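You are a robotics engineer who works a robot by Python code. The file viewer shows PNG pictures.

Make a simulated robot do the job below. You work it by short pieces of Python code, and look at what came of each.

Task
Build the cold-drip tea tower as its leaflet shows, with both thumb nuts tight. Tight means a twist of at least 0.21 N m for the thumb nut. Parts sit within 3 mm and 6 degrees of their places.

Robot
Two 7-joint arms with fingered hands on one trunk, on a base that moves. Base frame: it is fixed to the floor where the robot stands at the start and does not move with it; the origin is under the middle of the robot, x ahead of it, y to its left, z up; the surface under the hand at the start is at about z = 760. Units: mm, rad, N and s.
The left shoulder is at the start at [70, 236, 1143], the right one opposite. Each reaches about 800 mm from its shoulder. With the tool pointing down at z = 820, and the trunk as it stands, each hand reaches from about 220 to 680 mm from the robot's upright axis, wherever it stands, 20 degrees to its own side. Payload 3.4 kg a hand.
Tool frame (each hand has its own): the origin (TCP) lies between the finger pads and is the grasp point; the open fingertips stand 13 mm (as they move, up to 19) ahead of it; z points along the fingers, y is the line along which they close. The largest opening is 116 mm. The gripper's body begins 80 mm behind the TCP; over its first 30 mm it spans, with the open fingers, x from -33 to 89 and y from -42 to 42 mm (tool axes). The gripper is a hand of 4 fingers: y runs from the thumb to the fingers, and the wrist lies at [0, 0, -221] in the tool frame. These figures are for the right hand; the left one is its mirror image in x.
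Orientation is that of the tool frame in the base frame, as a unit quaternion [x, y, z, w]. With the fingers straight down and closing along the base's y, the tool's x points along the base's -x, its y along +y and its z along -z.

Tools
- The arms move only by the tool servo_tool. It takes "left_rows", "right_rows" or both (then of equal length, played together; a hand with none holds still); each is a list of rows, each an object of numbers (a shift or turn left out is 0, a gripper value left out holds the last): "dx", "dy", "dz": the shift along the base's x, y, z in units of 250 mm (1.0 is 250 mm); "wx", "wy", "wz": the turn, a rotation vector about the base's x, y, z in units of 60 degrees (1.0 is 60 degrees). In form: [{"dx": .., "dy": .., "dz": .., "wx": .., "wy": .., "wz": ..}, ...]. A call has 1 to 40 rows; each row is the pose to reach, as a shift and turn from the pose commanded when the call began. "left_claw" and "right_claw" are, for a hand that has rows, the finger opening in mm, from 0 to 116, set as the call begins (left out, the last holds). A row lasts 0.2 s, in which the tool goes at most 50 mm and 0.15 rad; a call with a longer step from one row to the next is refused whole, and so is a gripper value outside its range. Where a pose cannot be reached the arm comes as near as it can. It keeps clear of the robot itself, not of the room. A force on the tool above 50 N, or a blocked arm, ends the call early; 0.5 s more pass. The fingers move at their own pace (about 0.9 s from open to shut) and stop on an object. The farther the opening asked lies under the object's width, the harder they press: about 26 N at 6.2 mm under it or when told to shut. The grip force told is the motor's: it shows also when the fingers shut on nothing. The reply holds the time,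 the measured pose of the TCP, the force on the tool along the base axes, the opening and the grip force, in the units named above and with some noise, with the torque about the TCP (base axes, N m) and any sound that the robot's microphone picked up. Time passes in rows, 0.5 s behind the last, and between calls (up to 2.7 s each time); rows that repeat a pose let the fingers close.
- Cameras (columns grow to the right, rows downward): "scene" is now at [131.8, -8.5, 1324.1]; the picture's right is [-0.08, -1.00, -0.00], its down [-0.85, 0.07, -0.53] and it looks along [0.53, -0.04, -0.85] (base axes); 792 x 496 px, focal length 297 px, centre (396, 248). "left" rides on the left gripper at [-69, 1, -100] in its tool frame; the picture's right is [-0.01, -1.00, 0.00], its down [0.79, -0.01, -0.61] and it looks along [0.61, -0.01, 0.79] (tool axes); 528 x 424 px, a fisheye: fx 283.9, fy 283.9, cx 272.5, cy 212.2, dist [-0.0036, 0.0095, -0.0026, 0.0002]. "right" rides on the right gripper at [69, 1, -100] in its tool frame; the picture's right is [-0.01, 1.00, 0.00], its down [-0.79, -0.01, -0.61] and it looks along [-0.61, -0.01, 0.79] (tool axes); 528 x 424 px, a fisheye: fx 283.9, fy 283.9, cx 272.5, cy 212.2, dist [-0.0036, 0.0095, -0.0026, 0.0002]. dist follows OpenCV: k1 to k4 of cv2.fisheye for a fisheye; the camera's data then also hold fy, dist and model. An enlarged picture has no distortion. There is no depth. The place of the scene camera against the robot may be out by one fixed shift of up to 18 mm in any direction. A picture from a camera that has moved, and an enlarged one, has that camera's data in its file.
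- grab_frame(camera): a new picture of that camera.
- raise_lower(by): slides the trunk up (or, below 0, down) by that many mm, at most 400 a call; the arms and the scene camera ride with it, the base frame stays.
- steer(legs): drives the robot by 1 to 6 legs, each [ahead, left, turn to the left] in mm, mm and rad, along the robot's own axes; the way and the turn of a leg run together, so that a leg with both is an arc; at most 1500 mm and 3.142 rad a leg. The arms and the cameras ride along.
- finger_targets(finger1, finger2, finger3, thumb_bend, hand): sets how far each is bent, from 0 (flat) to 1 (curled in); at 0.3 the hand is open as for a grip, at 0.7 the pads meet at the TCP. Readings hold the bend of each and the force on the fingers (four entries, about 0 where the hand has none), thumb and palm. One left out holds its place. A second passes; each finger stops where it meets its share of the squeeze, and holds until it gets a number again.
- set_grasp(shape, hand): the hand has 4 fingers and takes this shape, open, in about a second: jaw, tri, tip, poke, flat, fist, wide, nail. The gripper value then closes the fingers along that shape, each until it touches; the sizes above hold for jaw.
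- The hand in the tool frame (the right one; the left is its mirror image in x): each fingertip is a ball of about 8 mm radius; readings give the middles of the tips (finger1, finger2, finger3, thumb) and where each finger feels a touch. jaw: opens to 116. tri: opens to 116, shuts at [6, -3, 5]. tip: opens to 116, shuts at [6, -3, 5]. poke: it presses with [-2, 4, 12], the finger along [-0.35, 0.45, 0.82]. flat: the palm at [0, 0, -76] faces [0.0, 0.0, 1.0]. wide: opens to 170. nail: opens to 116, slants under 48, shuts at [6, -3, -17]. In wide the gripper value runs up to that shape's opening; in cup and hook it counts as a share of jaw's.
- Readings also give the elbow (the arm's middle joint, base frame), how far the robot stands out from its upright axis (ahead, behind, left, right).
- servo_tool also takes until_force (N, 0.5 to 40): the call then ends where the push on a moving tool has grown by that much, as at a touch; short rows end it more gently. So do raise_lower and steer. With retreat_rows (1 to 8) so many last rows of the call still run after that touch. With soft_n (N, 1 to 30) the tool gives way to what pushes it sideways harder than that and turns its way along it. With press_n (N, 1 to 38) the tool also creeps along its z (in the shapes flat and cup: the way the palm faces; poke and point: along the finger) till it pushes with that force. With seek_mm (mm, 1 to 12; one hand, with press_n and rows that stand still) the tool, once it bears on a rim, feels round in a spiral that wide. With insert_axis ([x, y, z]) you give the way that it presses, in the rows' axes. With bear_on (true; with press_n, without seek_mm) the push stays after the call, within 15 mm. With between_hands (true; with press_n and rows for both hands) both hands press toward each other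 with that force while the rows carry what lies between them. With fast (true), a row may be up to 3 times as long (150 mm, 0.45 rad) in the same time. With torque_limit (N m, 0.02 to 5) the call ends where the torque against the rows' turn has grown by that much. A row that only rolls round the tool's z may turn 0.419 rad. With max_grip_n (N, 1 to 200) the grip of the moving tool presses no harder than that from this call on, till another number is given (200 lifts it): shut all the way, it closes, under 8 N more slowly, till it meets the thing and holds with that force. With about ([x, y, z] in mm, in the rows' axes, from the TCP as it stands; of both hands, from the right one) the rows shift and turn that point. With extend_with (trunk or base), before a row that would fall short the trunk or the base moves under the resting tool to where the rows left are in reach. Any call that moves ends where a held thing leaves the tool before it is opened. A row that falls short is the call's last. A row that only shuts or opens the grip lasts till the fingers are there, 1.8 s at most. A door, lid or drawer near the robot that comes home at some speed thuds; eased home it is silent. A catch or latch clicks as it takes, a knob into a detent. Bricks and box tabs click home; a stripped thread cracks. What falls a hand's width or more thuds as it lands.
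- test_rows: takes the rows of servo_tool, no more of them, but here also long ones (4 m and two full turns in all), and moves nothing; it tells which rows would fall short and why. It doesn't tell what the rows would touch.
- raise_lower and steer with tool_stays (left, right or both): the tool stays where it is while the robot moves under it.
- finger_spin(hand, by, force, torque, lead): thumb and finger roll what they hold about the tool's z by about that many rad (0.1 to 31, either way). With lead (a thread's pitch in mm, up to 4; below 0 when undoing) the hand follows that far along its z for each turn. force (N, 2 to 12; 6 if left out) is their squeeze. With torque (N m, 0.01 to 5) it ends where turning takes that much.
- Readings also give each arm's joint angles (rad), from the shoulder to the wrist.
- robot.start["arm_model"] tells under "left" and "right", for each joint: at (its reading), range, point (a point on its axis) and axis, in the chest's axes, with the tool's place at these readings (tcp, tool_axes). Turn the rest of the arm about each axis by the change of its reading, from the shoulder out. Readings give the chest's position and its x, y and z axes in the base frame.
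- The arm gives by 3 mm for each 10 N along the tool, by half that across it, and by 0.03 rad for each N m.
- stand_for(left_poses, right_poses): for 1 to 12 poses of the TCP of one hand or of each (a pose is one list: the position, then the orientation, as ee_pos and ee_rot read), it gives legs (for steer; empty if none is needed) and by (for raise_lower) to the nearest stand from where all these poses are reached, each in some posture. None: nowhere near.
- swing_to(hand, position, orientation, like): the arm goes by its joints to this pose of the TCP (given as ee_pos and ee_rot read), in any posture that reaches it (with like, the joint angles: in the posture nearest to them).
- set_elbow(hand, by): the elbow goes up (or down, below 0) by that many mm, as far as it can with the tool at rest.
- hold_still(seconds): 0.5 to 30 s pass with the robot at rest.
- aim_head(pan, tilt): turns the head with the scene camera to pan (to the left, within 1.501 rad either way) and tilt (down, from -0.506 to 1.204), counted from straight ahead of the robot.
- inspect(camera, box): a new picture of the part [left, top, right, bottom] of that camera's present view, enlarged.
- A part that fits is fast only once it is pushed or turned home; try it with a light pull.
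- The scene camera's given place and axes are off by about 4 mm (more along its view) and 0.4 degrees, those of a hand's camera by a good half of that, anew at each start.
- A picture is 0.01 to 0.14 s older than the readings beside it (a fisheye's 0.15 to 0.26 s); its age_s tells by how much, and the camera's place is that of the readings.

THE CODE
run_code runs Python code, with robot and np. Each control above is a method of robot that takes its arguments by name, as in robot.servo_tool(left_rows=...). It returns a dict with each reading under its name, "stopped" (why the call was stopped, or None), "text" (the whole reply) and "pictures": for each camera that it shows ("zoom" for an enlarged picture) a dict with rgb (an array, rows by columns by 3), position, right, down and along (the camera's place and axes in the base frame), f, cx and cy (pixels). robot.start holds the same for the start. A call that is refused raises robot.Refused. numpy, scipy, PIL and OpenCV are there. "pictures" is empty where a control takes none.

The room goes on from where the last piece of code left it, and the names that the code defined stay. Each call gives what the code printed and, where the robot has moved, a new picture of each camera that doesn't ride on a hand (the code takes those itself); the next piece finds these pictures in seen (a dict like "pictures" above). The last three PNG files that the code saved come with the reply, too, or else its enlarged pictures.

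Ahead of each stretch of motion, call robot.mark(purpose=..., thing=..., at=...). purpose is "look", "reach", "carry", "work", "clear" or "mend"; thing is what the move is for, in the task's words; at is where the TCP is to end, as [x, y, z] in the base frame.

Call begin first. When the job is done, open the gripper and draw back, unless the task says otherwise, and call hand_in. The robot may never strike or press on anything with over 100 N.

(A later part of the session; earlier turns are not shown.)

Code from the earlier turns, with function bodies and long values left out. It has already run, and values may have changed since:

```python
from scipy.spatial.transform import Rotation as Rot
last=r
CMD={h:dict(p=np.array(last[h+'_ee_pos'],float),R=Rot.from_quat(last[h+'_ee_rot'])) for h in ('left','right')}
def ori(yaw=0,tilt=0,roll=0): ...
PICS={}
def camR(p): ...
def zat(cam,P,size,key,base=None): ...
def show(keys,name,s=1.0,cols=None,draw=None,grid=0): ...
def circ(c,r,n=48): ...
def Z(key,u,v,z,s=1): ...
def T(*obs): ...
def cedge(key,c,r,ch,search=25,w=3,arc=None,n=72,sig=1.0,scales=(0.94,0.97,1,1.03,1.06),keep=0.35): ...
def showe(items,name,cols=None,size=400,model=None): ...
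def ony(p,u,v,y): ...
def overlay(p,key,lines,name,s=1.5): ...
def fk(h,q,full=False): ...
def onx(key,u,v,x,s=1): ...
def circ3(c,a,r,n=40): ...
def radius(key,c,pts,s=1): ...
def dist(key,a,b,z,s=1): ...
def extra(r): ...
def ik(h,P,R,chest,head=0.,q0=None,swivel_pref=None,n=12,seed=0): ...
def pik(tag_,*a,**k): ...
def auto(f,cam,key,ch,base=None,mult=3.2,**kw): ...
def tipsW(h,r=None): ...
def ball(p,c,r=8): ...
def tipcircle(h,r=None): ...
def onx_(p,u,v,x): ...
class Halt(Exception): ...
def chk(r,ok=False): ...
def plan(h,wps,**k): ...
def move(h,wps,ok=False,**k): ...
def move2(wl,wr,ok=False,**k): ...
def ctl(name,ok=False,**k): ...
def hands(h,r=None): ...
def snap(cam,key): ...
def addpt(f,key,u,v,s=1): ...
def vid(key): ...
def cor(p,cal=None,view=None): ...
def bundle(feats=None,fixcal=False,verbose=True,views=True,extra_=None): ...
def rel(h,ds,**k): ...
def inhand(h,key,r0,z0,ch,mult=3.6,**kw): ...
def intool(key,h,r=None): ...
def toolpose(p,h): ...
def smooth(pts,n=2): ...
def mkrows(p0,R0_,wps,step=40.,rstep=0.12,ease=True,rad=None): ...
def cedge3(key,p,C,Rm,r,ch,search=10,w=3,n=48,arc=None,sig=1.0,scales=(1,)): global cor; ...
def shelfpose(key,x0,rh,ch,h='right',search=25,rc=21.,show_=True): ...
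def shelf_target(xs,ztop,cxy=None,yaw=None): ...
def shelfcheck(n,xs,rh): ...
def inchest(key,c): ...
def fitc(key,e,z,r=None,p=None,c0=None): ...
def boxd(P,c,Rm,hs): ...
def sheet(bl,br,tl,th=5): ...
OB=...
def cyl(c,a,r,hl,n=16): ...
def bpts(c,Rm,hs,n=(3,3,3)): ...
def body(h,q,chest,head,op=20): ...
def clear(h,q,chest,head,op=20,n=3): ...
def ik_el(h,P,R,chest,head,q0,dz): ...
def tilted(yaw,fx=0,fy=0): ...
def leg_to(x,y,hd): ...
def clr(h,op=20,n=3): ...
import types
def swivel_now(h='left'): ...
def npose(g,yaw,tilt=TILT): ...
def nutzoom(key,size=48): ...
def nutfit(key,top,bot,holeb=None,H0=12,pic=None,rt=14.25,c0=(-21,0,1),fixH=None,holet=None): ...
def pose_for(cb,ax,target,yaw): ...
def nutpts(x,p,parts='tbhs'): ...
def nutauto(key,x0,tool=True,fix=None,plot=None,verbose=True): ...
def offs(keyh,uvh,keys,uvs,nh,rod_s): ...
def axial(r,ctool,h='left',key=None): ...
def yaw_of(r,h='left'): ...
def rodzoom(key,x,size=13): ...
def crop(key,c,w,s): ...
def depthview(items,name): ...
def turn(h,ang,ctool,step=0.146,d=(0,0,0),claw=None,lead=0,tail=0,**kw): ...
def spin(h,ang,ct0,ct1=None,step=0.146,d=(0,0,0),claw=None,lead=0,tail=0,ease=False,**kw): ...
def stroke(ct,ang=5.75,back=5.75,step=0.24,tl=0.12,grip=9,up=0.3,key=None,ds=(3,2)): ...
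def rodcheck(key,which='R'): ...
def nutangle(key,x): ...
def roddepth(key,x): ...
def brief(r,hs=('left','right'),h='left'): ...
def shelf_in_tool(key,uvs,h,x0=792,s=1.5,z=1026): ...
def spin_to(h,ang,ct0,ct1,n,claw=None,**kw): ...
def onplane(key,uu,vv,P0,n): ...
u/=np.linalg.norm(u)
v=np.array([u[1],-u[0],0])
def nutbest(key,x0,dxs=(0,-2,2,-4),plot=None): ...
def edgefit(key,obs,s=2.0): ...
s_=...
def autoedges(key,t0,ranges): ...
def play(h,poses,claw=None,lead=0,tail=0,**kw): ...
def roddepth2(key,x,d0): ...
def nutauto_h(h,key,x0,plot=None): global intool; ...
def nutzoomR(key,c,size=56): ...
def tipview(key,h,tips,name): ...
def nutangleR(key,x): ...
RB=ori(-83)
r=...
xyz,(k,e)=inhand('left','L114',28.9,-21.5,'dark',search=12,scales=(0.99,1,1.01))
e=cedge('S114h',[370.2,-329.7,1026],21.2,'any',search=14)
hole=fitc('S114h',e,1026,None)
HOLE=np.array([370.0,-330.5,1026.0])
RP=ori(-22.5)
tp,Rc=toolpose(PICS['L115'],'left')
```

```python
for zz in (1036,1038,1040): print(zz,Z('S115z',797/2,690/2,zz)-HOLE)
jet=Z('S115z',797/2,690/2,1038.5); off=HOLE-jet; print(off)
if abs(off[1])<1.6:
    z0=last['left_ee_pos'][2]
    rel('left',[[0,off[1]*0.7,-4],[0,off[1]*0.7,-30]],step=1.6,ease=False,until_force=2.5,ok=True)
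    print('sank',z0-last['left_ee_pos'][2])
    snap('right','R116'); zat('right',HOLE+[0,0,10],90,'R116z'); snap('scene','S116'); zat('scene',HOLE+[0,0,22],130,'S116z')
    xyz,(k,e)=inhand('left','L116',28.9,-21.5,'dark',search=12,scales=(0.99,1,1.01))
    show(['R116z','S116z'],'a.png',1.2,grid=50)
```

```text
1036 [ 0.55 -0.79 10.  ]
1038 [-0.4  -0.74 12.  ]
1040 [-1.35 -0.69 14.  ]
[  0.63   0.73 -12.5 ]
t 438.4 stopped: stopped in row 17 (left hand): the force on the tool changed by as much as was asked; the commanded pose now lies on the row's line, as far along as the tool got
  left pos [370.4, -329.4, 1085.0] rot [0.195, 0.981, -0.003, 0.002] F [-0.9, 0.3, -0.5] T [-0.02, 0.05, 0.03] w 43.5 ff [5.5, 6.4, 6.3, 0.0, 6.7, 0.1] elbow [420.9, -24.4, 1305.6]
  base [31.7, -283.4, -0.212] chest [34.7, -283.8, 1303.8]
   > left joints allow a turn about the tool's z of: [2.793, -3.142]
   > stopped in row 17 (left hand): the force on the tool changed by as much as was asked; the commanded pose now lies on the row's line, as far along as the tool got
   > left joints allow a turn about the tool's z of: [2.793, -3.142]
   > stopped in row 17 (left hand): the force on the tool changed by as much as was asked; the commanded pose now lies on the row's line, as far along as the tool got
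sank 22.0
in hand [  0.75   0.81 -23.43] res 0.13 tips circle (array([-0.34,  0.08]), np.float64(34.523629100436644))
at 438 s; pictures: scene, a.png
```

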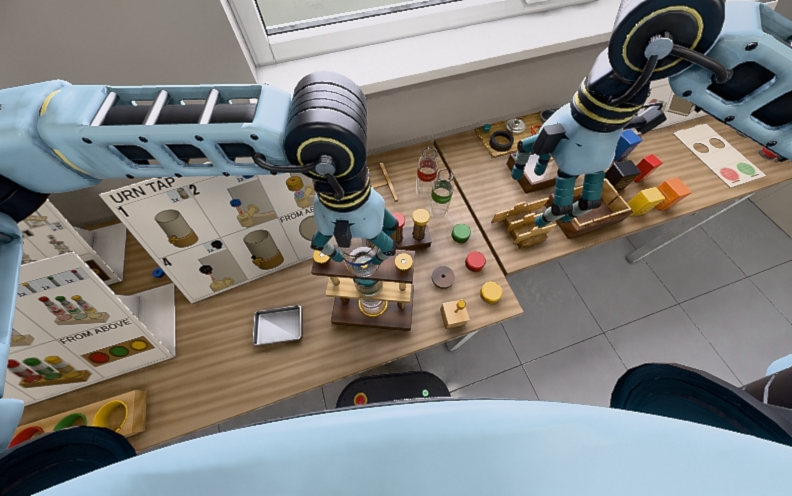

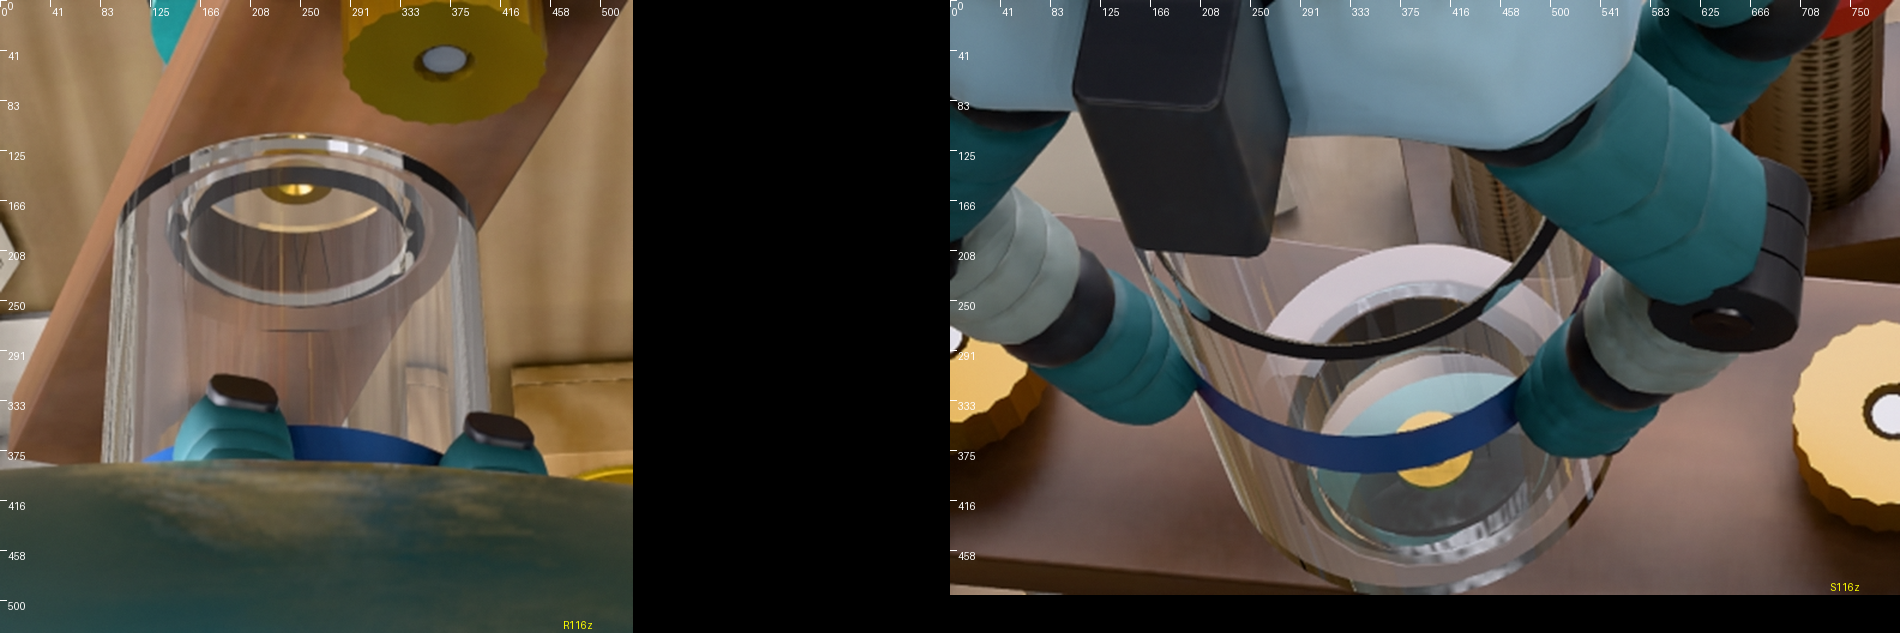

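```python
robot.mark(purpose='clear',thing='blue-band glass',at=[420,-120,1140])
r=play('left',[(CMD['left']['p'],CMD['left']['R'])],claw=72,max_grip_n=12); print(r['time'],r['left_finger forces'],r['left_grip_width'])
xyz,(k,e)=inhand('left','L117',28.9,-22.5,'dark',search=12,scales=(0.99,1,1.01))
snap('right','R117'); zat('right',HOLE+[0,0,10],90,'R117z')
o=np.array([2.1,0,0])
show(['R117z','R116z'],'a.png',1.5,grid=50,draw=[(circ(HOLE+o,28.9),(255,0,0))])
```

```text
439.6 [0.0, 0.0, 0.0, 0.0, 0.0, 0.0] 71.5
in hand [  1.02   0.99 -19.85] res 0.35 tips circle (array([-0.1 ,  0.48]), np.float64(47.94328917737166))
at 440 s; pictures: scene, a.png
```

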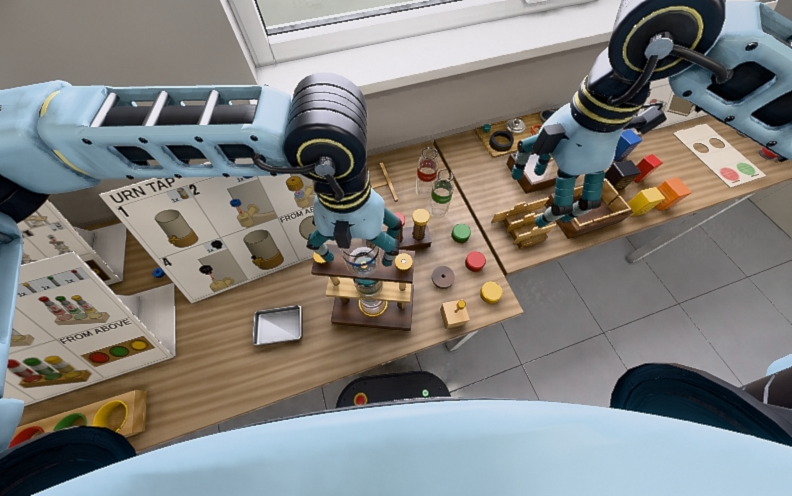

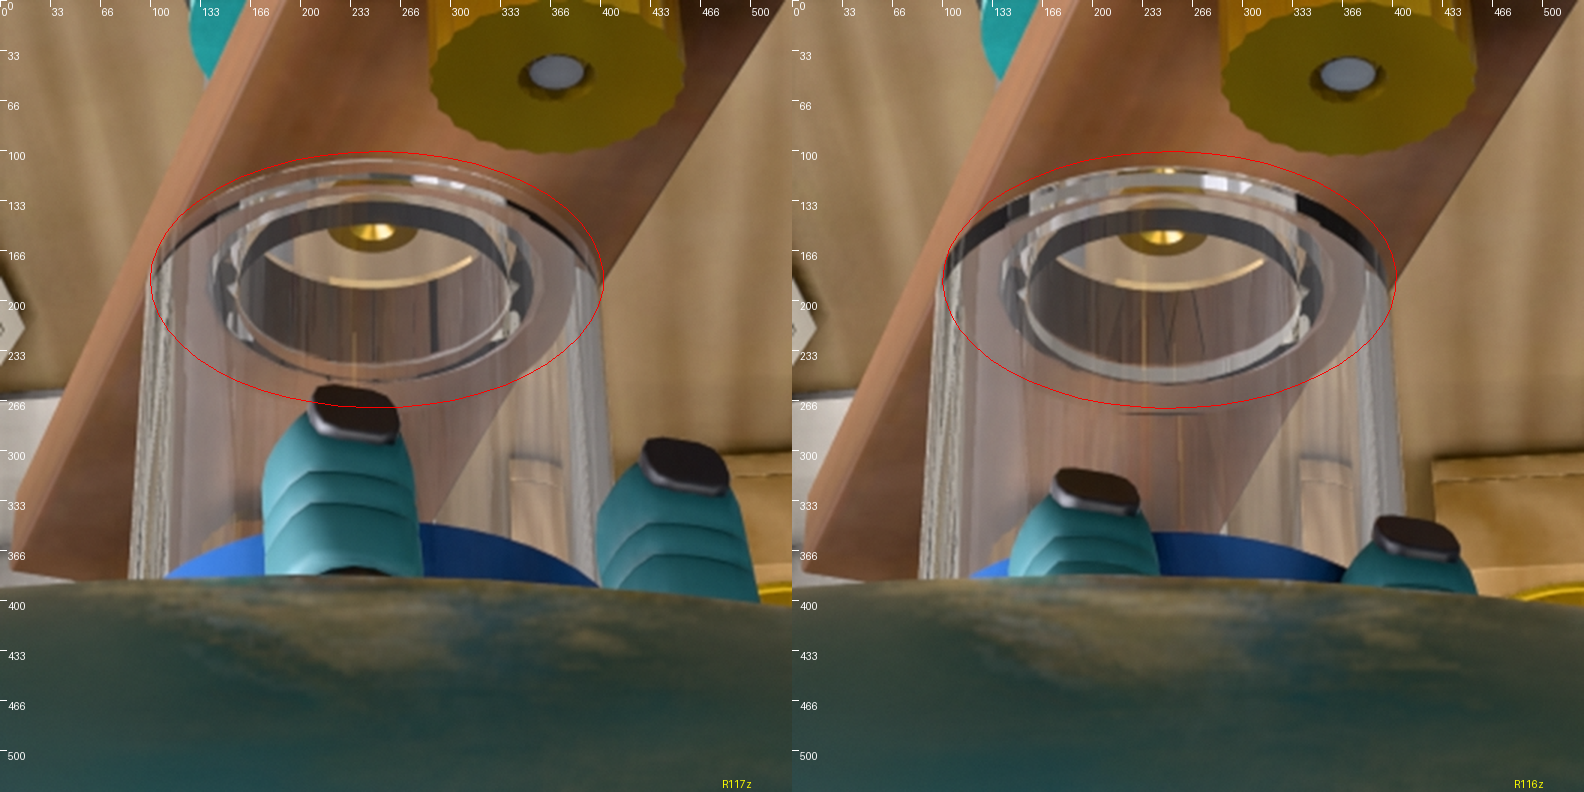

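```python
ch=np.array(last['chest position']); hd=last['robot x, y, heading'][2]
for P,yw in [([440,-130,1185],70),([470,-140,1180],62),([470,-140,1165],62)]:
    for s in (0,20):
        q,e1,e2=ik_el('left',np.array(P,float),ori(yw),ch,hd,np.array(last['left_joint angles']),s); print(P,s,round(e1,1),round(e2),np.round(q,2).tolist())
OB['tower']=(np.array([370,-330,933.]),np.c_[v,u,[0,0,1.]],np.array([40,88,174.]))
OB['needle']=(np.array([283,-504,820.]),np.eye(3),np.array([10,10,60.]))
OB['tubes']=(np.array([520,-440,830.]),np.c_[v,u,[0,0,1.]],np.array([25,75,70.]))
zat('scene',[385,-518,775],330,'S117t'); zat('right',[385,-518,772],90,'R117l'); zat('scene',[385,-518,772],90,'S117l')
show(['S117t'],'a.png',1.8,grid=50); show(['R117l','S117l'],'b.png',1.2,grid=50)
for yw in (100,120,140):
    for z in (900,830,776):
        q,e1,e2=ik_el('right',np.array([385,-518,z],float),ori(yw),ch,hd,np.array(last['right_joint angles']),0); print(yw,z,round(e1,1),np.round(q,2).tolist(),clear('right',q,ch,hd,op=76,n=2))
```

```text
[440, -130, 1185] 0 0.0 0 [1.9, 1.18, -1.57, 2.21, -1.28, 1.74, 0.91]
[440, -130, 1185] 20 0.0 20 [2.6, 1.06, -2.33, 2.21, -1.1, 1.47, 0.8]
[470, -140, 1180] 0 0.0 0 [1.85, 1.1, -1.56, 2.09, -1.33, 1.73, 0.73]
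[470, -140, 1180] 20 0.0 20 [2.46, 1.0, -2.24, 2.09, -1.13, 1.46, 0.63]
[470, -140, 1165] 0 0.0 0 [1.81, 1.11, -1.56, 2.11, -1.36, 1.71, 0.73]
[470, -140, 1165] 20 0.0 20 [2.43, 1.0, -2.26, 2.11, -1.17, 1.43, 0.64]
100 900 0.0 [1.2, 0.8, -1.74, 1.92, -1.98, 1.26, 0.81] [(8, 'fingers', 'tubes'), (16, 'fingers', 'needle')]
100 830 0.0 [1.06, 0.72, -1.76, 1.74, -2.08, 1.14, 0.78] [(6, 'fingers', 'needle'), (8, 'fingers', 'tubes')]
100 776 0.0 [0.96, 0.63, -1.77, 1.55, -2.12, 1.04, 0.74] [(-15, 'elbow', 'tubes'), (-5, 'forearm', 'tubes')]
120 900 0.0 [1.2, 0.8, -1.74, 1.92, -1.98, 1.26, 0.46] [(1, 'fingers', 'tubes'), (28, 'fingers', 'needle')]
120 830 0.0 [1.06, 0.72, -1.76, 1.74, -2.08, 1.14, 0.43] [(1, 'fingers', 'tubes'), (17, 'elbow', 'tubes')]
120 776 0.0 [0.96, 0.63, -1.77, 1.55, -2.12, 1.04, 0.39] [(-15, 'elbow', 'tubes'), (-5, 'forearm', 'tubes')]
140 900 0.0 [1.2, 0.8, -1.74, 1.92, -1.98, 1.26, 0.11] [(21, 'fingers', 'tubes'), (31, 'forearm', 'tower')]
140 830 0.0 [1.06, 0.72, -1.76, 1.74, -2.08, 1.14, 0.08] [(17, 'elbow', 'tubes'), (21, 'fingers', 'tubes')]
140 776 0.0 [0.96, 0.63, -1.77, 1.55, -2.12, 1.04, 0.04] [(-15, 'elbow', 'tubes'), (-5, 'forearm', 'tubes')]
at 440 s; pictures: a.png, b.png
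```

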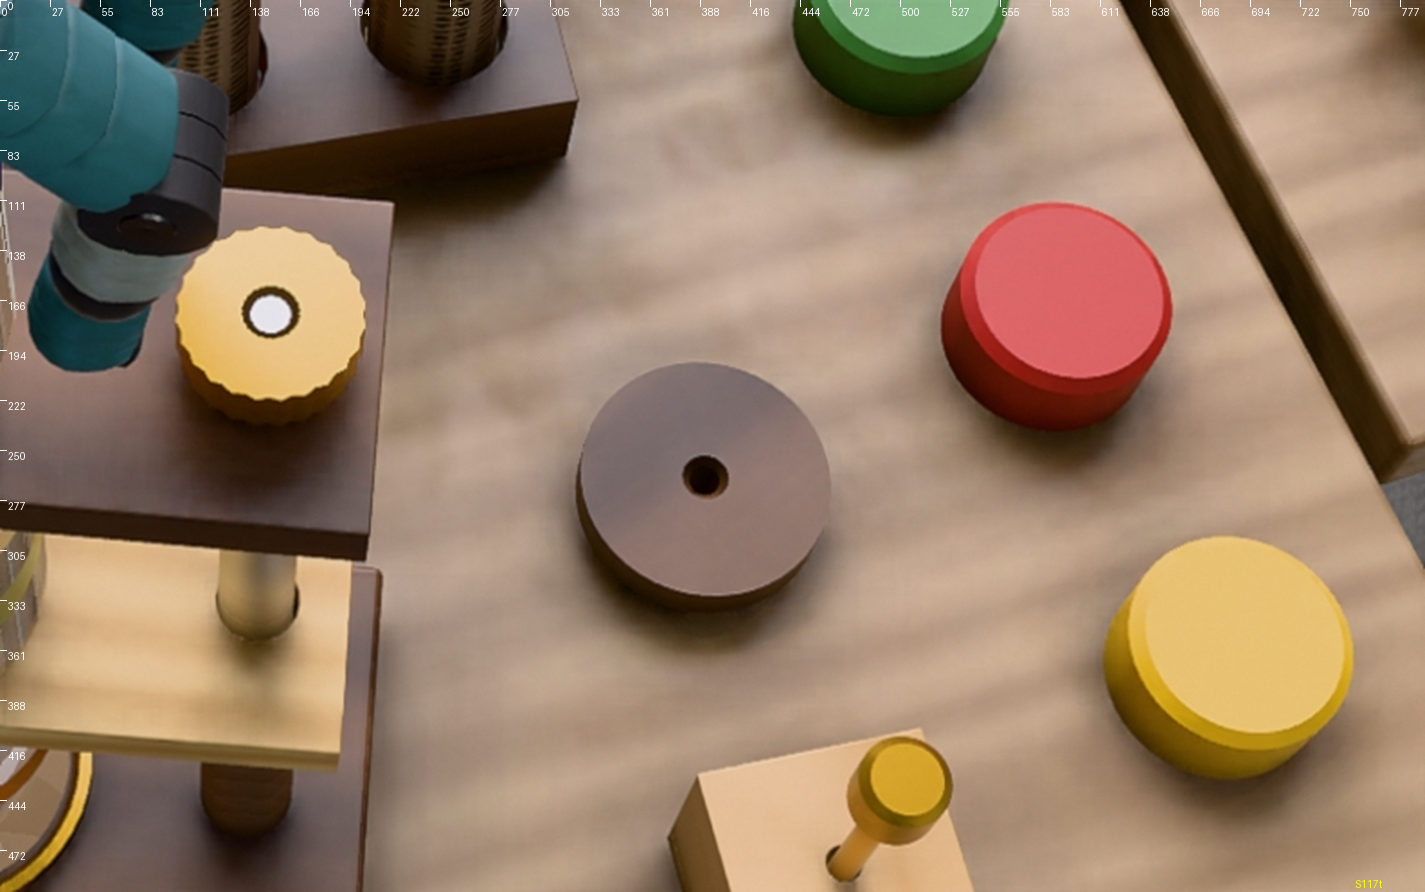

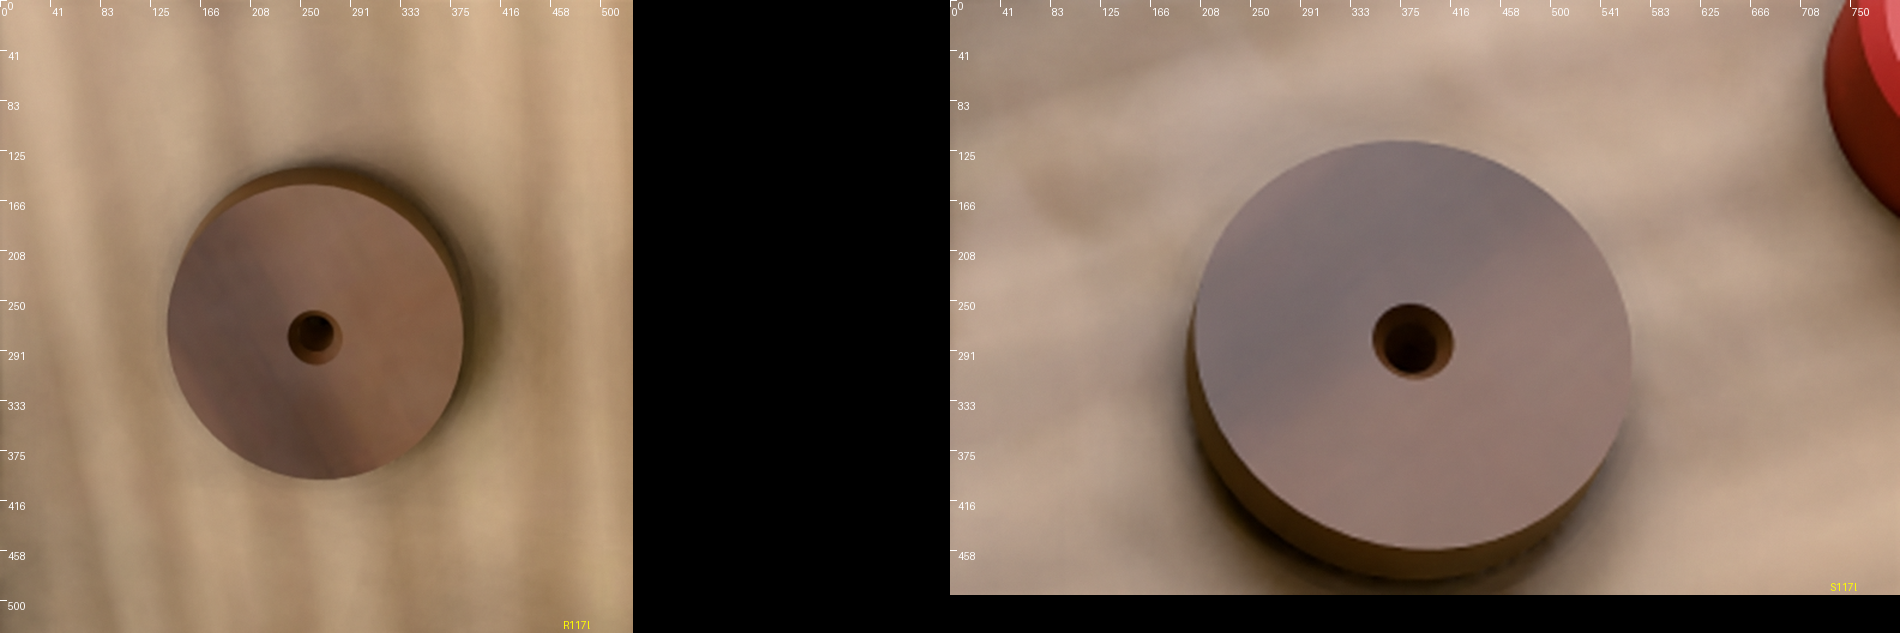

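```python
q,e1,e2=ik_el('right',np.array([385,-518,776.]),ori(130),ch,hd,np.array(last['right_joint angles']),0)
b_=body('right',q,ch,hd,76)
print(type(b_))
try:
    for x_ in b_[:60]: print(x_)
except Exception as ex:
    for k_,v_ in b_.items(): print(k_,np.round(np.array(v_[0] if isinstance(v_,tuple) else v_,dtype=object)[:3],1) if False else v_)
print(last['right_elbow'],clr('right'))
print(T(('R117l',315/1.2,337/1.2),('S117l',(1412-950)/1.2,341/1.2)))
```

```text
904.  ],
       [ 368.54, -545.44,  904.  ],
       [ 359.29, -537.05,  904.  ],
       [ 353.96, -525.76,  904.  ],
       [ 353.35, -513.29,  904.  ],
       [ 357.56, -501.54,  904.  ],
       [ 365.95, -492.29,  904.  ],
       [ 377.24, -486.96,  904.  ],
       [ 389.71, -486.35,  904.  ],
       [ 401.46, -490.56,  904.  ],
       [ 410.71, -498.95,  904.  ],
       [ 416.04, -510.24,  904.  ],
       [ 416.65, -522.71,  904.  ]]), 'palm': array([[ 395.96, -465.72,  906.  ],
       [ 395.96, -465.72,  895.2 ],
       [ 395.96, -465.72,  884.4 ],
       [ 395.96, -465.72,  873.6 ],
       [ 395.96, -465.72,  862.8 ],
       [ 395.96, -465.72,  852.  ],
       [ 417.17, -491.  ,  906.  ],
       [ 417.17, -491.  ,  895.2 ],
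       [ 417.17, -491.  ,  884.4 ],
       [ 417.17, -491.  ,  873.6 ],
       [ 417.17, -491.  ,  862.8 ],
       [ 417.17, -491.  ,  852.  ],
       [ 438.39, -516.28,  906.  ],
       [ 438.39, -516.28,  895.2 ],
       [ 438.39, -516.28,  884.4 ],
       [ 438.39, -516.28,  873.6 ],
       [ 438.39, -516.28,  862.8 ],
       [ 438.39, -516.28,  852.  ],
       [ 363.79, -492.72,  906.  ],
       [ 363.79, -492.72,  895.2 ],
       [ 363.79, -492.72,  884.4 ],
       [ 363.79, -492.72,  873.6 ],
       [ 363.79, -492.72,  862.8 ],
       [ 363.79, -492.72,  852.  ],
       [ 385.  , -518.  ,  906.  ],
       [ 385.  , -518.  ,  895.2 ],
       [ 385.  , -518.  ,  884.4 ],
       [ 385.  , -518.  ,  873.6 ],
       [ 385.  , -518.  ,  862.8 ],
       [ 385.  , -518.  ,  852.  ],
       [ 406.21, -543.28,  906.  ],
       [ 406.21, -543.28,  895.2 ],
       [ 406.21, -543.28,  884.4 ],
       [ 406.21, -543.28,  873.6 ],
       [ 406.21, -543.28,  862.8 ],
       [ 406.21, -543.28,  852.  ],
       [ 331.61, -519.72,  906.  ],
       [ 331.61, -519.72,  895.2 ],
       [ 331.61, -519.72,  884.4 ],
       [ 331.61, -519.72,  873.6 ],
       [ 331.61, -519.72,  862.8 ],
       [ 331.61, -519.72,  852.  ],
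       [ 352.83, -545.  ,  906.  ],
       [ 352.83, -545.  ,  895.2 ],
       [ 352.83, -545.  ,  884.4 ],
       [ 352.83, -545.  ,  873.6 ],
       [ 352.83, -545.  ,  862.8 ],
       [ 352.83, -545.  ,  852.  ],
       [ 374.04, -570.28,  906.  ],
       [ 374.04, -570.28,  895.2 ],
       [ 374.04, -570.28,  884.4 ],
       [ 374.04, -570.28,  873.6 ],
       [ 374.04, -570.28,  862.8 ],
       [ 374.04, -570.28,  852.  ]]), 'camera': array([[ 434.81, -557.14,  907.  ],
       [ 434.81, -557.14,  891.  ],
       [ 434.81, -557.14,  875.  ],
       [ 443.81, -567.86,  907.  ],
       [ 443.81, -567.86,  891.  ],
       [ 443.81, -567.86,  875.  ],
       [ 452.81, -578.59,  907.  ],
       [ 452.81, -578.59,  891.  ],
       [ 452.81, -578.59,  875.  ],
       [ 424.09, -566.14,  907.  ],
       [ 424.09, -566.14,  891.  ],
       [ 424.09, -566.14,  875.  ],
       [ 433.09, -576.86,  907.  ],
       [ 433.09, -576.86,  891.  ],
       [ 433.09, -576.86,  875.  ],
       [ 442.08, -587.59,  907.  ],
       [ 442.08, -587.59,  891.  ],
       [ 442.08, -587.59,  875.  ],
       [ 413.36, -575.14,  907.  ],
       [ 413.36, -575.14,  891.  ],
       [ 413.36, -575.14,  875.  ],
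       [ 422.36, -585.86,  907.  ],
       [ 422.36, -585.86,  891.  ],
       [ 422.36, -585.86,  875.  ],
       [ 431.36, -596.59,  907.  ],
       [ 431.36, -596.59,  891.  ],
       [ 431.36, -596.59,  875.  ],
       [ 360.15, -477.5 ,  899.  ],
       [ 360.15, -477.5 ,  883.  ],
       [ 360.15, -477.5 ,  867.  ],
       [ 364.65, -482.86,  899.  ],
       [ 364.65, -482.86,  883.  ],
       [ 364.65, -482.86,  867.  ],
       [ 369.15, -488.22,  899.  ],
       [ 369.15, -488.22,  883.  ],
       [ 369.15, -488.22,  867.  ],
       [ 354.02, -482.64,  899.  ],
       [ 354.02, -482.64,  883.  ],
       [ 354.02, -482.64,  867.  ],
       [ 358.52, -488.  ,  899.  ],
       [ 358.52, -488.  ,  883.  ],
       [ 358.52, -488.  ,  867.  ],
       [ 363.02, -493.36,  899.  ],
       [ 363.02, -493.36,  883.  ],
       [ 363.02, -493.36,  867.  ],
       [ 347.89, -487.78,  899.  ],
       [ 347.89, -487.78,  883.  ],
       [ 347.89, -487.78,  867.  ],
       [ 352.39, -493.14,  899.  ],
       [ 352.39, -493.14,  883.  ],
       [ 352.39, -493.14,  867.  ],
       [ 356.89, -498.51,  899.  ],
       [ 356.89, -498.51,  883.  ],
       [ 356.89, -498.51,  867.  ]]), 'fingers': array([[ 439.01, -454.59,  771.  ],
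       [ 431.01, -446.59,  771.  ],
       [ 431.01, -454.59,  779.  ],
       [ 423.01, -454.59,  771.  ],
       [ 431.01, -462.59,  771.  ],
       [ 431.01, -454.59,  763.  ],
       [ 428.75, -464.88,  796.  ],
       [ 418.75, -454.88,  796.  ],
       [ 418.75, -464.88,  806.  ],
       [ 408.75, -464.88,  796.  ],
       [ 418.75, -474.88,  796.  ],
       [ 418.75, -464.88,  786.  ],
       [ 432.79, -464.  ,  819.  ],
       [ 419.79, -451.  ,  819.  ],
       [ 419.79, -464.  ,  832.  ],
       [ 406.79, -464.  ,  819.  ],
       [ 419.79, -477.  ,  819.  ],
       [ 419.79, -464.  ,  806.  ],
       [ 414.9 , -479.02,  841.  ],
       [ 401.9 , -466.02,  841.  ],
       [ 401.9 , -479.02,  854.  ],
       [ 388.9 , -479.02,  841.  ],
       [ 401.9 , -492.02,  841.  ],
       [ 401.9 , -479.02,  828.  ],
       [ 322.57, -552.3 ,  771.  ],
       [ 314.57, -544.3 ,  771.  ],
       [ 314.57, -552.3 ,  779.  ],
       [ 306.57, -552.3 ,  771.  ],
       [ 314.57, -560.3 ,  771.  ],
       [ 314.57, -552.3 ,  763.  ],
       [ 336.82, -542.01,  796.  ],
       [ 326.82, -532.01,  796.  ],
       [ 326.82, -542.01,  806.  ],
       [ 316.82, -542.01,  796.  ],
       [ 326.82, -552.01,  796.  ],
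       [ 326.82, -542.01,  786.  ],
       [ 338.78, -542.89,  819.  ],
       [ 325.78, -529.89,  819.  ],
       [ 325.78, -542.89,  832.  ],
       [ 312.78, -542.89,  819.  ],
       [ 325.78, -555.89,  819.  ],
       [ 325.78, -542.89,  806.  ],
       [ 356.68, -527.87,  841.  ],
       [ 343.68, -514.87,  841.  ],
       [ 343.68, -527.87,  854.  ],
       [ 330.68, -527.87,  841.  ],
       [ 343.68, -540.87,  841.  ],
       [ 343.68, -527.87,  828.  ],
       [ 463.43, -483.7 ,  771.  ],
       [ 455.43, -475.7 ,  771.  ],
       [ 455.43, -483.7 ,  779.  ],
       [ 447.43, -483.7 ,  771.  ],
       [ 455.43, -491.7 ,  771.  ],
       [ 455.43, -483.7 ,  763.  ],
       [ 453.18, -493.99,  796.  ],
       [ 443.18, -483.99,  796.  ],
       [ 443.18, -493.99,  806.  ],
       [ 433.18, -493.99,  796.  ],
       [ 443.18, -503.99,  796.  ],
       [ 443.18, -493.99,  786.  ],
       [ 457.22, -493.11,  819.  ],
       [ 444.22, -480.11,  819.  ],
       [ 444.22, -493.11,  832.  ],
       [ 431.22, -493.11,  819.  ],
       [ 444.22, -506.11,  819.  ],
       [ 444.22, -493.11,  806.  ],
       [ 439.32, -508.13,  841.  ],
       [ 426.32, -495.13,  841.  ],
       [ 426.32, -508.13,  854.  ],
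       [ 413.32, -508.13,  841.  ],
       [ 426.32, -521.13,  841.  ],
       [ 426.32, -508.13,  828.  ],
       [ 346.99, -581.41,  771.  ],
       [ 338.99, -573.41,  771.  ],
       [ 338.99, -581.41,  779.  ],
       [ 330.99, -581.41,  771.  ],
       [ 338.99, -589.41,  771.  ],
       [ 338.99, -581.41,  763.  ],
       [ 361.25, -571.12,  796.  ],
       [ 351.25, -561.12,  796.  ],
       [ 351.25, -571.12,  806.  ],
       [ 341.25, -571.12,  796.  ],
       [ 351.25, -581.12,  796.  ],
       [ 351.25, -571.12,  786.  ],
       [ 363.21, -572.  ,  819.  ],
       [ 350.21, -559.  ,  819.  ],
       [ 350.21, -572.  ,  832.  ],
       [ 337.21, -572.  ,  819.  ],
       [ 350.21, -585.  ,  819.  ],
       [ 350.21, -572.  ,  806.  ],
       [ 381.1 , -556.98,  841.  ],
       [ 368.1 , -543.98,  841.  ],
       [ 368.1 , -556.98,  854.  ],
       [ 355.1 , -556.98,  841.  ],
       [ 368.1 , -569.98,  841.  ],
       [ 368.1 , -556.98,  828.  ]])}
[ 210.28 -704.15 1163.89]
[120.1, -790.2, 1285.1] [(154, 'fingers', 'tower'), (180, 'camera', 'tower'), (181, 'palm', 'tower')]
(array([ 385.28, -518.36,  776.63]), [1.2, 1.2])
at 440 s; pictures: none, as the robot has not moved
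```

```python
for k_ in ('wrist','forearm','elbow','upper'): print(k_,b_[k_].min(0).round(0),b_[k_].max(0).round(0))
s_=1.8
red=Z('S117t',1068/s_,290/s_,792); yel=Z('S117t',1243/s_,636/s_,792); print('caps',red,yel, np.linalg.norm(Z('S117t',1172/s_,305/s_,788)-Z('S117t',960/s_,290/s_,788))/2)
for uv in [(699,774),(921,729)]: print('block',Z('S117t',uv[0]/s_,uv[1]/s_,795))
print('rack corner',Z('S117t',578/s_,99/s_,790),Z('S117t',566/s_,155/s_,760), 'tube',Z('S117t',435/s_,30/s_,790))
OB['red']=(np.r_[red[:2],777],np.eye(3),np.array([25,25,17.])); OB['yellow']=(np.r_[yel[:2],777],np.eye(3),np.array([25,25,17.]))
OB['block']=(np.array([283,-504,778.]),np.eye(3),np.array([27,27,19.]))
OB['tubes']=(np.array([515,-415,830.]),np.eye(3),np.array([25,80,70.]))
keep=dict(OB); LID=np.array([385.3,-518.4,776.6])
for yw in (80,100,120,140,160,180):
    q,e1,e2=ik_el('right',LID,ori(yw),ch,hd,np.array(last['right_joint angles']),0)
    c=[x_ for x_ in clear('right',q,ch,hd,op=46,n=12) if x_[1] not in('elbow','forearm')][:3]; print(yw,np.round(q,2).tolist(),c)
```

```text
Traceback (most recent call last):
  File "code209", line 1, in <module>
    for k_ in ('wrist','forearm','elbow','upper'): print(k_,b_[k_].min(0).round(0),b_[k_].max(0).round(0))
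                                                            ~~^^^^
TypeError: tuple indices must be integers or slices, not str
at 440 s; pictures: none, as the robot has not moved
```

```python
bd=[x_ for x_ in b_ if isinstance(x_,dict)][0]
for k_ in ('wrist','forearm','elbow','upper'): print(k_,bd[k_].min(0).round(0),bd[k_].max(0).round(0))
s_=1.8
red=Z('S117t',1068/s_,290/s_,792); yel=Z('S117t',1243/s_,636/s_,792); print('caps',red,yel, np.linalg.norm(Z('S117t',1172/s_,305/s_,788)-Z('S117t',960/s_,290/s_,788))/2)
for uv in [(699,774),(921,729)]: print('block',Z('S117t',uv[0]/s_,uv[1]/s_,795))
print('rack corner',Z('S117t',578/s_,99/s_,790),Z('S117t',566/s_,155/s_,760), 'tube',Z('S117t',435/s_,30/s_,790))
OB['red']=(np.r_[red[:2],777],np.eye(3),np.array([25,25,17.])); OB['yellow']=(np.r_[yel[:2],777],np.eye(3),np.array([25,25,17.]))
OB['block']=(np.array([283,-504,778.]),np.eye(3),np.array([27,27,19.]))
OB['tubes']=(np.array([515,-415,830.]),np.eye(3),np.array([25,80,70.]))
LID=np.array([385.3,-518.4,776.6])
for yw in (80,100,120,140,160,180):
    q,e1,e2=ik_el('right',LID,ori(yw),ch,hd,np.array(last['right_joint angles']),0)
    c=clear('right',q,ch,hd,op=46,n=4); print(yw,np.round(q,2).tolist(),c)
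```

```text
wrist [ 337. -565.  966.] [ 433. -471. 1029.]
forearm [ 367. -529.  873.] [ 524. -350. 1005.]
elbow [ 147. -749.  822.] [ 575. -287. 1227.]
upper [  24. -728. 1131.] [ 240. -504. 1338.]
caps [ 396.54 -612.66  792.  ] [ 307.24 -613.98  792.  ] 24.756488697269706
block [ 314.36 -486.41  795.  ]
block [ 308.88 -536.33  795.  ]
rack corner [ 480.   -522.19  790.  ] [ 480.03 -522.4   760.  ] tube [ 508.6  -495.75  790.  ]
80 [0.96, 0.64, -1.77, 1.55, -2.12, 1.04, 1.09] [(-21, 'elbow', 'tubes'), (-20, 'forearm', 'tubes'), (18, 'fingers', 'block'), (30, 'fingers', 'needle')]
100 [0.96, 0.64, -1.77, 1.55, -2.12, 1.04, 0.74] [(-21, 'elbow', 'tubes'), (-20, 'forearm', 'tubes'), (18, 'fingers', 'block'), (26, 'fingers', 'needle')]
120 [0.96, 0.64, -1.77, 1.55, -2.12, 1.04, 0.39] [(-21, 'elbow', 'tubes'), (-20, 'forearm', 'tubes'), (17, 'fingers', 'block'), (26, 'fingers', 'red')]
140 [0.96, 0.64, -1.77, 1.55, -2.12, 1.04, 0.04] [(-21, 'elbow', 'tubes'), (-20, 'forearm', 'tubes'), (13, 'fingers', 'red'), (24, 'fingers', 'block')]
160 [0.96, 0.64, -1.77, 1.55, -2.12, 1.04, -0.31] [(-21, 'elbow', 'tubes'), (-20, 'forearm', 'tubes'), (11, 'fingers', 'red'), (28, 'fingers', 'tower')]
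180 [0.96, 0.64, -1.77, 1.55, -2.12, 1.04, -0.66] [(-21, 'elbow', 'tubes'), (-20, 'forearm', 'tubes'), (14, 'fingers', 'red'), (18, 'camera', 'tubes')]
at 440 s; pictures: none, as the robot has not moved
```

```python
PL=CMD['left']['p'].copy(); RL=CMD['left']['R']; RD=ori(105)
robot.mark(purpose='reach',thing='lid',at=[385.3,-518.4,777])
move2([(PL+[0,0,50],RL),(PL+[30,70,80],ori(5)),(np.array([470,-140,1175.]),ori(62))],
      [(np.array([355,-585,1070.]),ori(90)),(np.array([380,-535,920.]),ori(100)),(np.array([385.3,-518.4,812.]),RD)],rclaw=70,rstep=0.145)
xyz,(k,e)=inhand('right','R118',30.3,35,'any',search=14,scales=(0.97,0.985,1,1.015,1.03))
tp,Rc=toolpose(PICS['R118'],'right'); print(tp,tp+Rc@xyz, fitc(k,e,776.6,None))
showe([(k,e)],'a.png',size=700)
```

```text
Traceback (most recent call last):
  File "code211", line 3, in <module>
    move2([(PL+[0,0,50],RL),(PL+[30,70,80],ori(5)),(np.array([470,-140,1175.]),ori(62))],
    ~~~~~^^^^^^^^^^^^^^^^^^^^^^^^^^^^^^^^^^^^^^^^^^^^^^^^^^^^^^^^^^^^^^^^^^^^^^^^^^^^^^^^
  File "code39", line 15, in move2
    plan('left',wl,**k);plan('right',wr,**k); return chk(_move2(wl,wr,**k),ok)
    ~~~~^^^^^^^^^^^^^^^
  File "code39", line 8, in plan
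    if 'every row' not in t: raise Halt(t)
                             ^^^^^^^^^^^^^
Halt: left hand would fall short: row 25, 26 (row 25: joint 6, 7 at its end (1 is at the shoulder); short by 4.0 mm and 0.698 rad; another posture of the arm reaches the last pose; with extend_with the robot looks for a place from which the rows are in reach)
left fingertips at the last pose, as now bent (base frame): [[442.0, -178.0, 1168.0], [479.0, -187.0, 1168.0], [498.0, -101.0, 1168.0], [462.0, -91.0, 1169.0]]
at 440 s; pictures: scene
```

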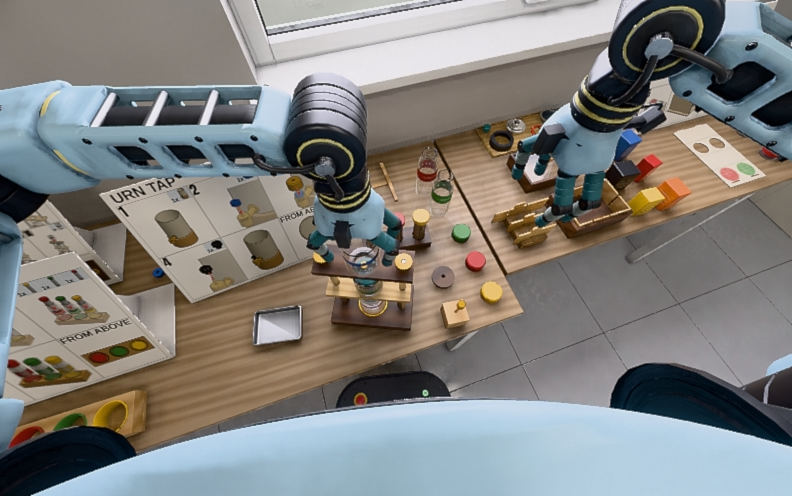

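```python
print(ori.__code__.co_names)
if 'RD' in ori.__code__.co_names:
    RD=Rot.from_quat([0,1,0,0])
print(np.round(ori(0).as_matrix(),3),np.round(ori(-22.5).as_quat(),3),last['left_ee_rot'])
names=set()
for n_,f_ in list(globals().items()):
    if isinstance(f_,types.FunctionType) and f_.__code__.co_filename.startswith('code') and int(f_.__code__.co_filename[4:])<112:
        def walk(c):
            names.update(c.co_names)
            for k_ in c.co_consts:
                if isinstance(k_,types.CodeType): walk(k_)
        walk(f_.__code__)
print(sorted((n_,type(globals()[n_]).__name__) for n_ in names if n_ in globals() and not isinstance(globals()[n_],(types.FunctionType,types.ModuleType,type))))
```

```text
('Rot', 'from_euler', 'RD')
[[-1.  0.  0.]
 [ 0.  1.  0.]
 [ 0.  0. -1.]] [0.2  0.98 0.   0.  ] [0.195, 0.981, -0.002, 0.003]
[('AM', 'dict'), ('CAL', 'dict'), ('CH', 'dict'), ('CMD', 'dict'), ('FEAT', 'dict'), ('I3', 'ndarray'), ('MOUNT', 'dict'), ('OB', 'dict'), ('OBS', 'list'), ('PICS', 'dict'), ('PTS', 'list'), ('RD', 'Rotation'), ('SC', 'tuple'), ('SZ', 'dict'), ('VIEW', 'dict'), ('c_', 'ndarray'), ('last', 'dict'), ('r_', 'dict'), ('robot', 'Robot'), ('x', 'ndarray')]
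at 440 s; pictures: none, as the robot has not moved
```

```python
PL=CMD['left']['p'].copy(); RL=CMD['left']['R']; RLID=ori(105)
assert np.allclose(np.abs(RL.as_quat()),np.abs(last['left_ee_rot']),atol=0.01)
robot.mark(purpose='reach',thing='lid',at=[385.3,-518.4,777])
move2([(PL+[0,0,50],RL),(PL+[30,70,80],ori(5)),(np.array([470,-140,1175.]),ori(62))],
      [(np.array([355,-585,1070.]),ori(90)),(np.array([380,-535,920.]),ori(100)),(np.array([385.3,-518.4,812.]),RLID)],rclaw=70,rstep=0.145)
xyz,(k,e)=inhand('right','R118',30.3,35,'any',search=14,scales=(0.97,0.985,1,1.015,1.03))
tp,Rc=toolpose(PICS['R118'],'right'); print(tp,tp+Rc@xyz, fitc(k,e,776.6,None))
showe([(k,e)],'a.png',size=700)
```

```text
t 442.8 stopped: None
  left pos [471.4, -136.4, 1173.2] rot [-0.515, 0.857, 0.001, -0.001] F [-0.9, -0.3, 0.0] T [-0.01, -0.03, 0.03] w 71.5 ff [0.1, 0.1, 0.1, 0.0, 0.0, 0.0] elbow [341.2, 131.5, 1333.8]
  right pos [386.3, -517.7, 812.6] rot [0.794, -0.608, 0.003, 0.002] F [0.4, 0.4, -0.4] T [-0.01, 0.03, 0.03] w 69.3 ff [0.0, 0.1, 0.0, 0.0, 0.0, 0.0] elbow [186.4, -714.7, 1154.4]
  base [31.7, -283.4, -0.212] chest [35.2, -281.4, 1306.5]
   > left joints allow a turn about the tool's z of: [3.665, -2.269]
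   > right joints allow a turn about the tool's z of: [2.967, -3.84]
   > left joints allow a turn about the tool's z of: [3.665, -2.269]
   > right joints allow a turn about the tool's z of: [2.967, -3.84]
in hand [-2.66  1.09 40.65] res 0.06 tips circle (array([-0.28, -0.2 ]), np.float64(46.94339063302068))
[ 386.28 -518.11  811.72] [ 384.6  -516.02  771.06] (array([ 385.34, -518.71,  776.6 ,   29.07]), 0.06)
at 443 s; pictures: scene, a.png
```

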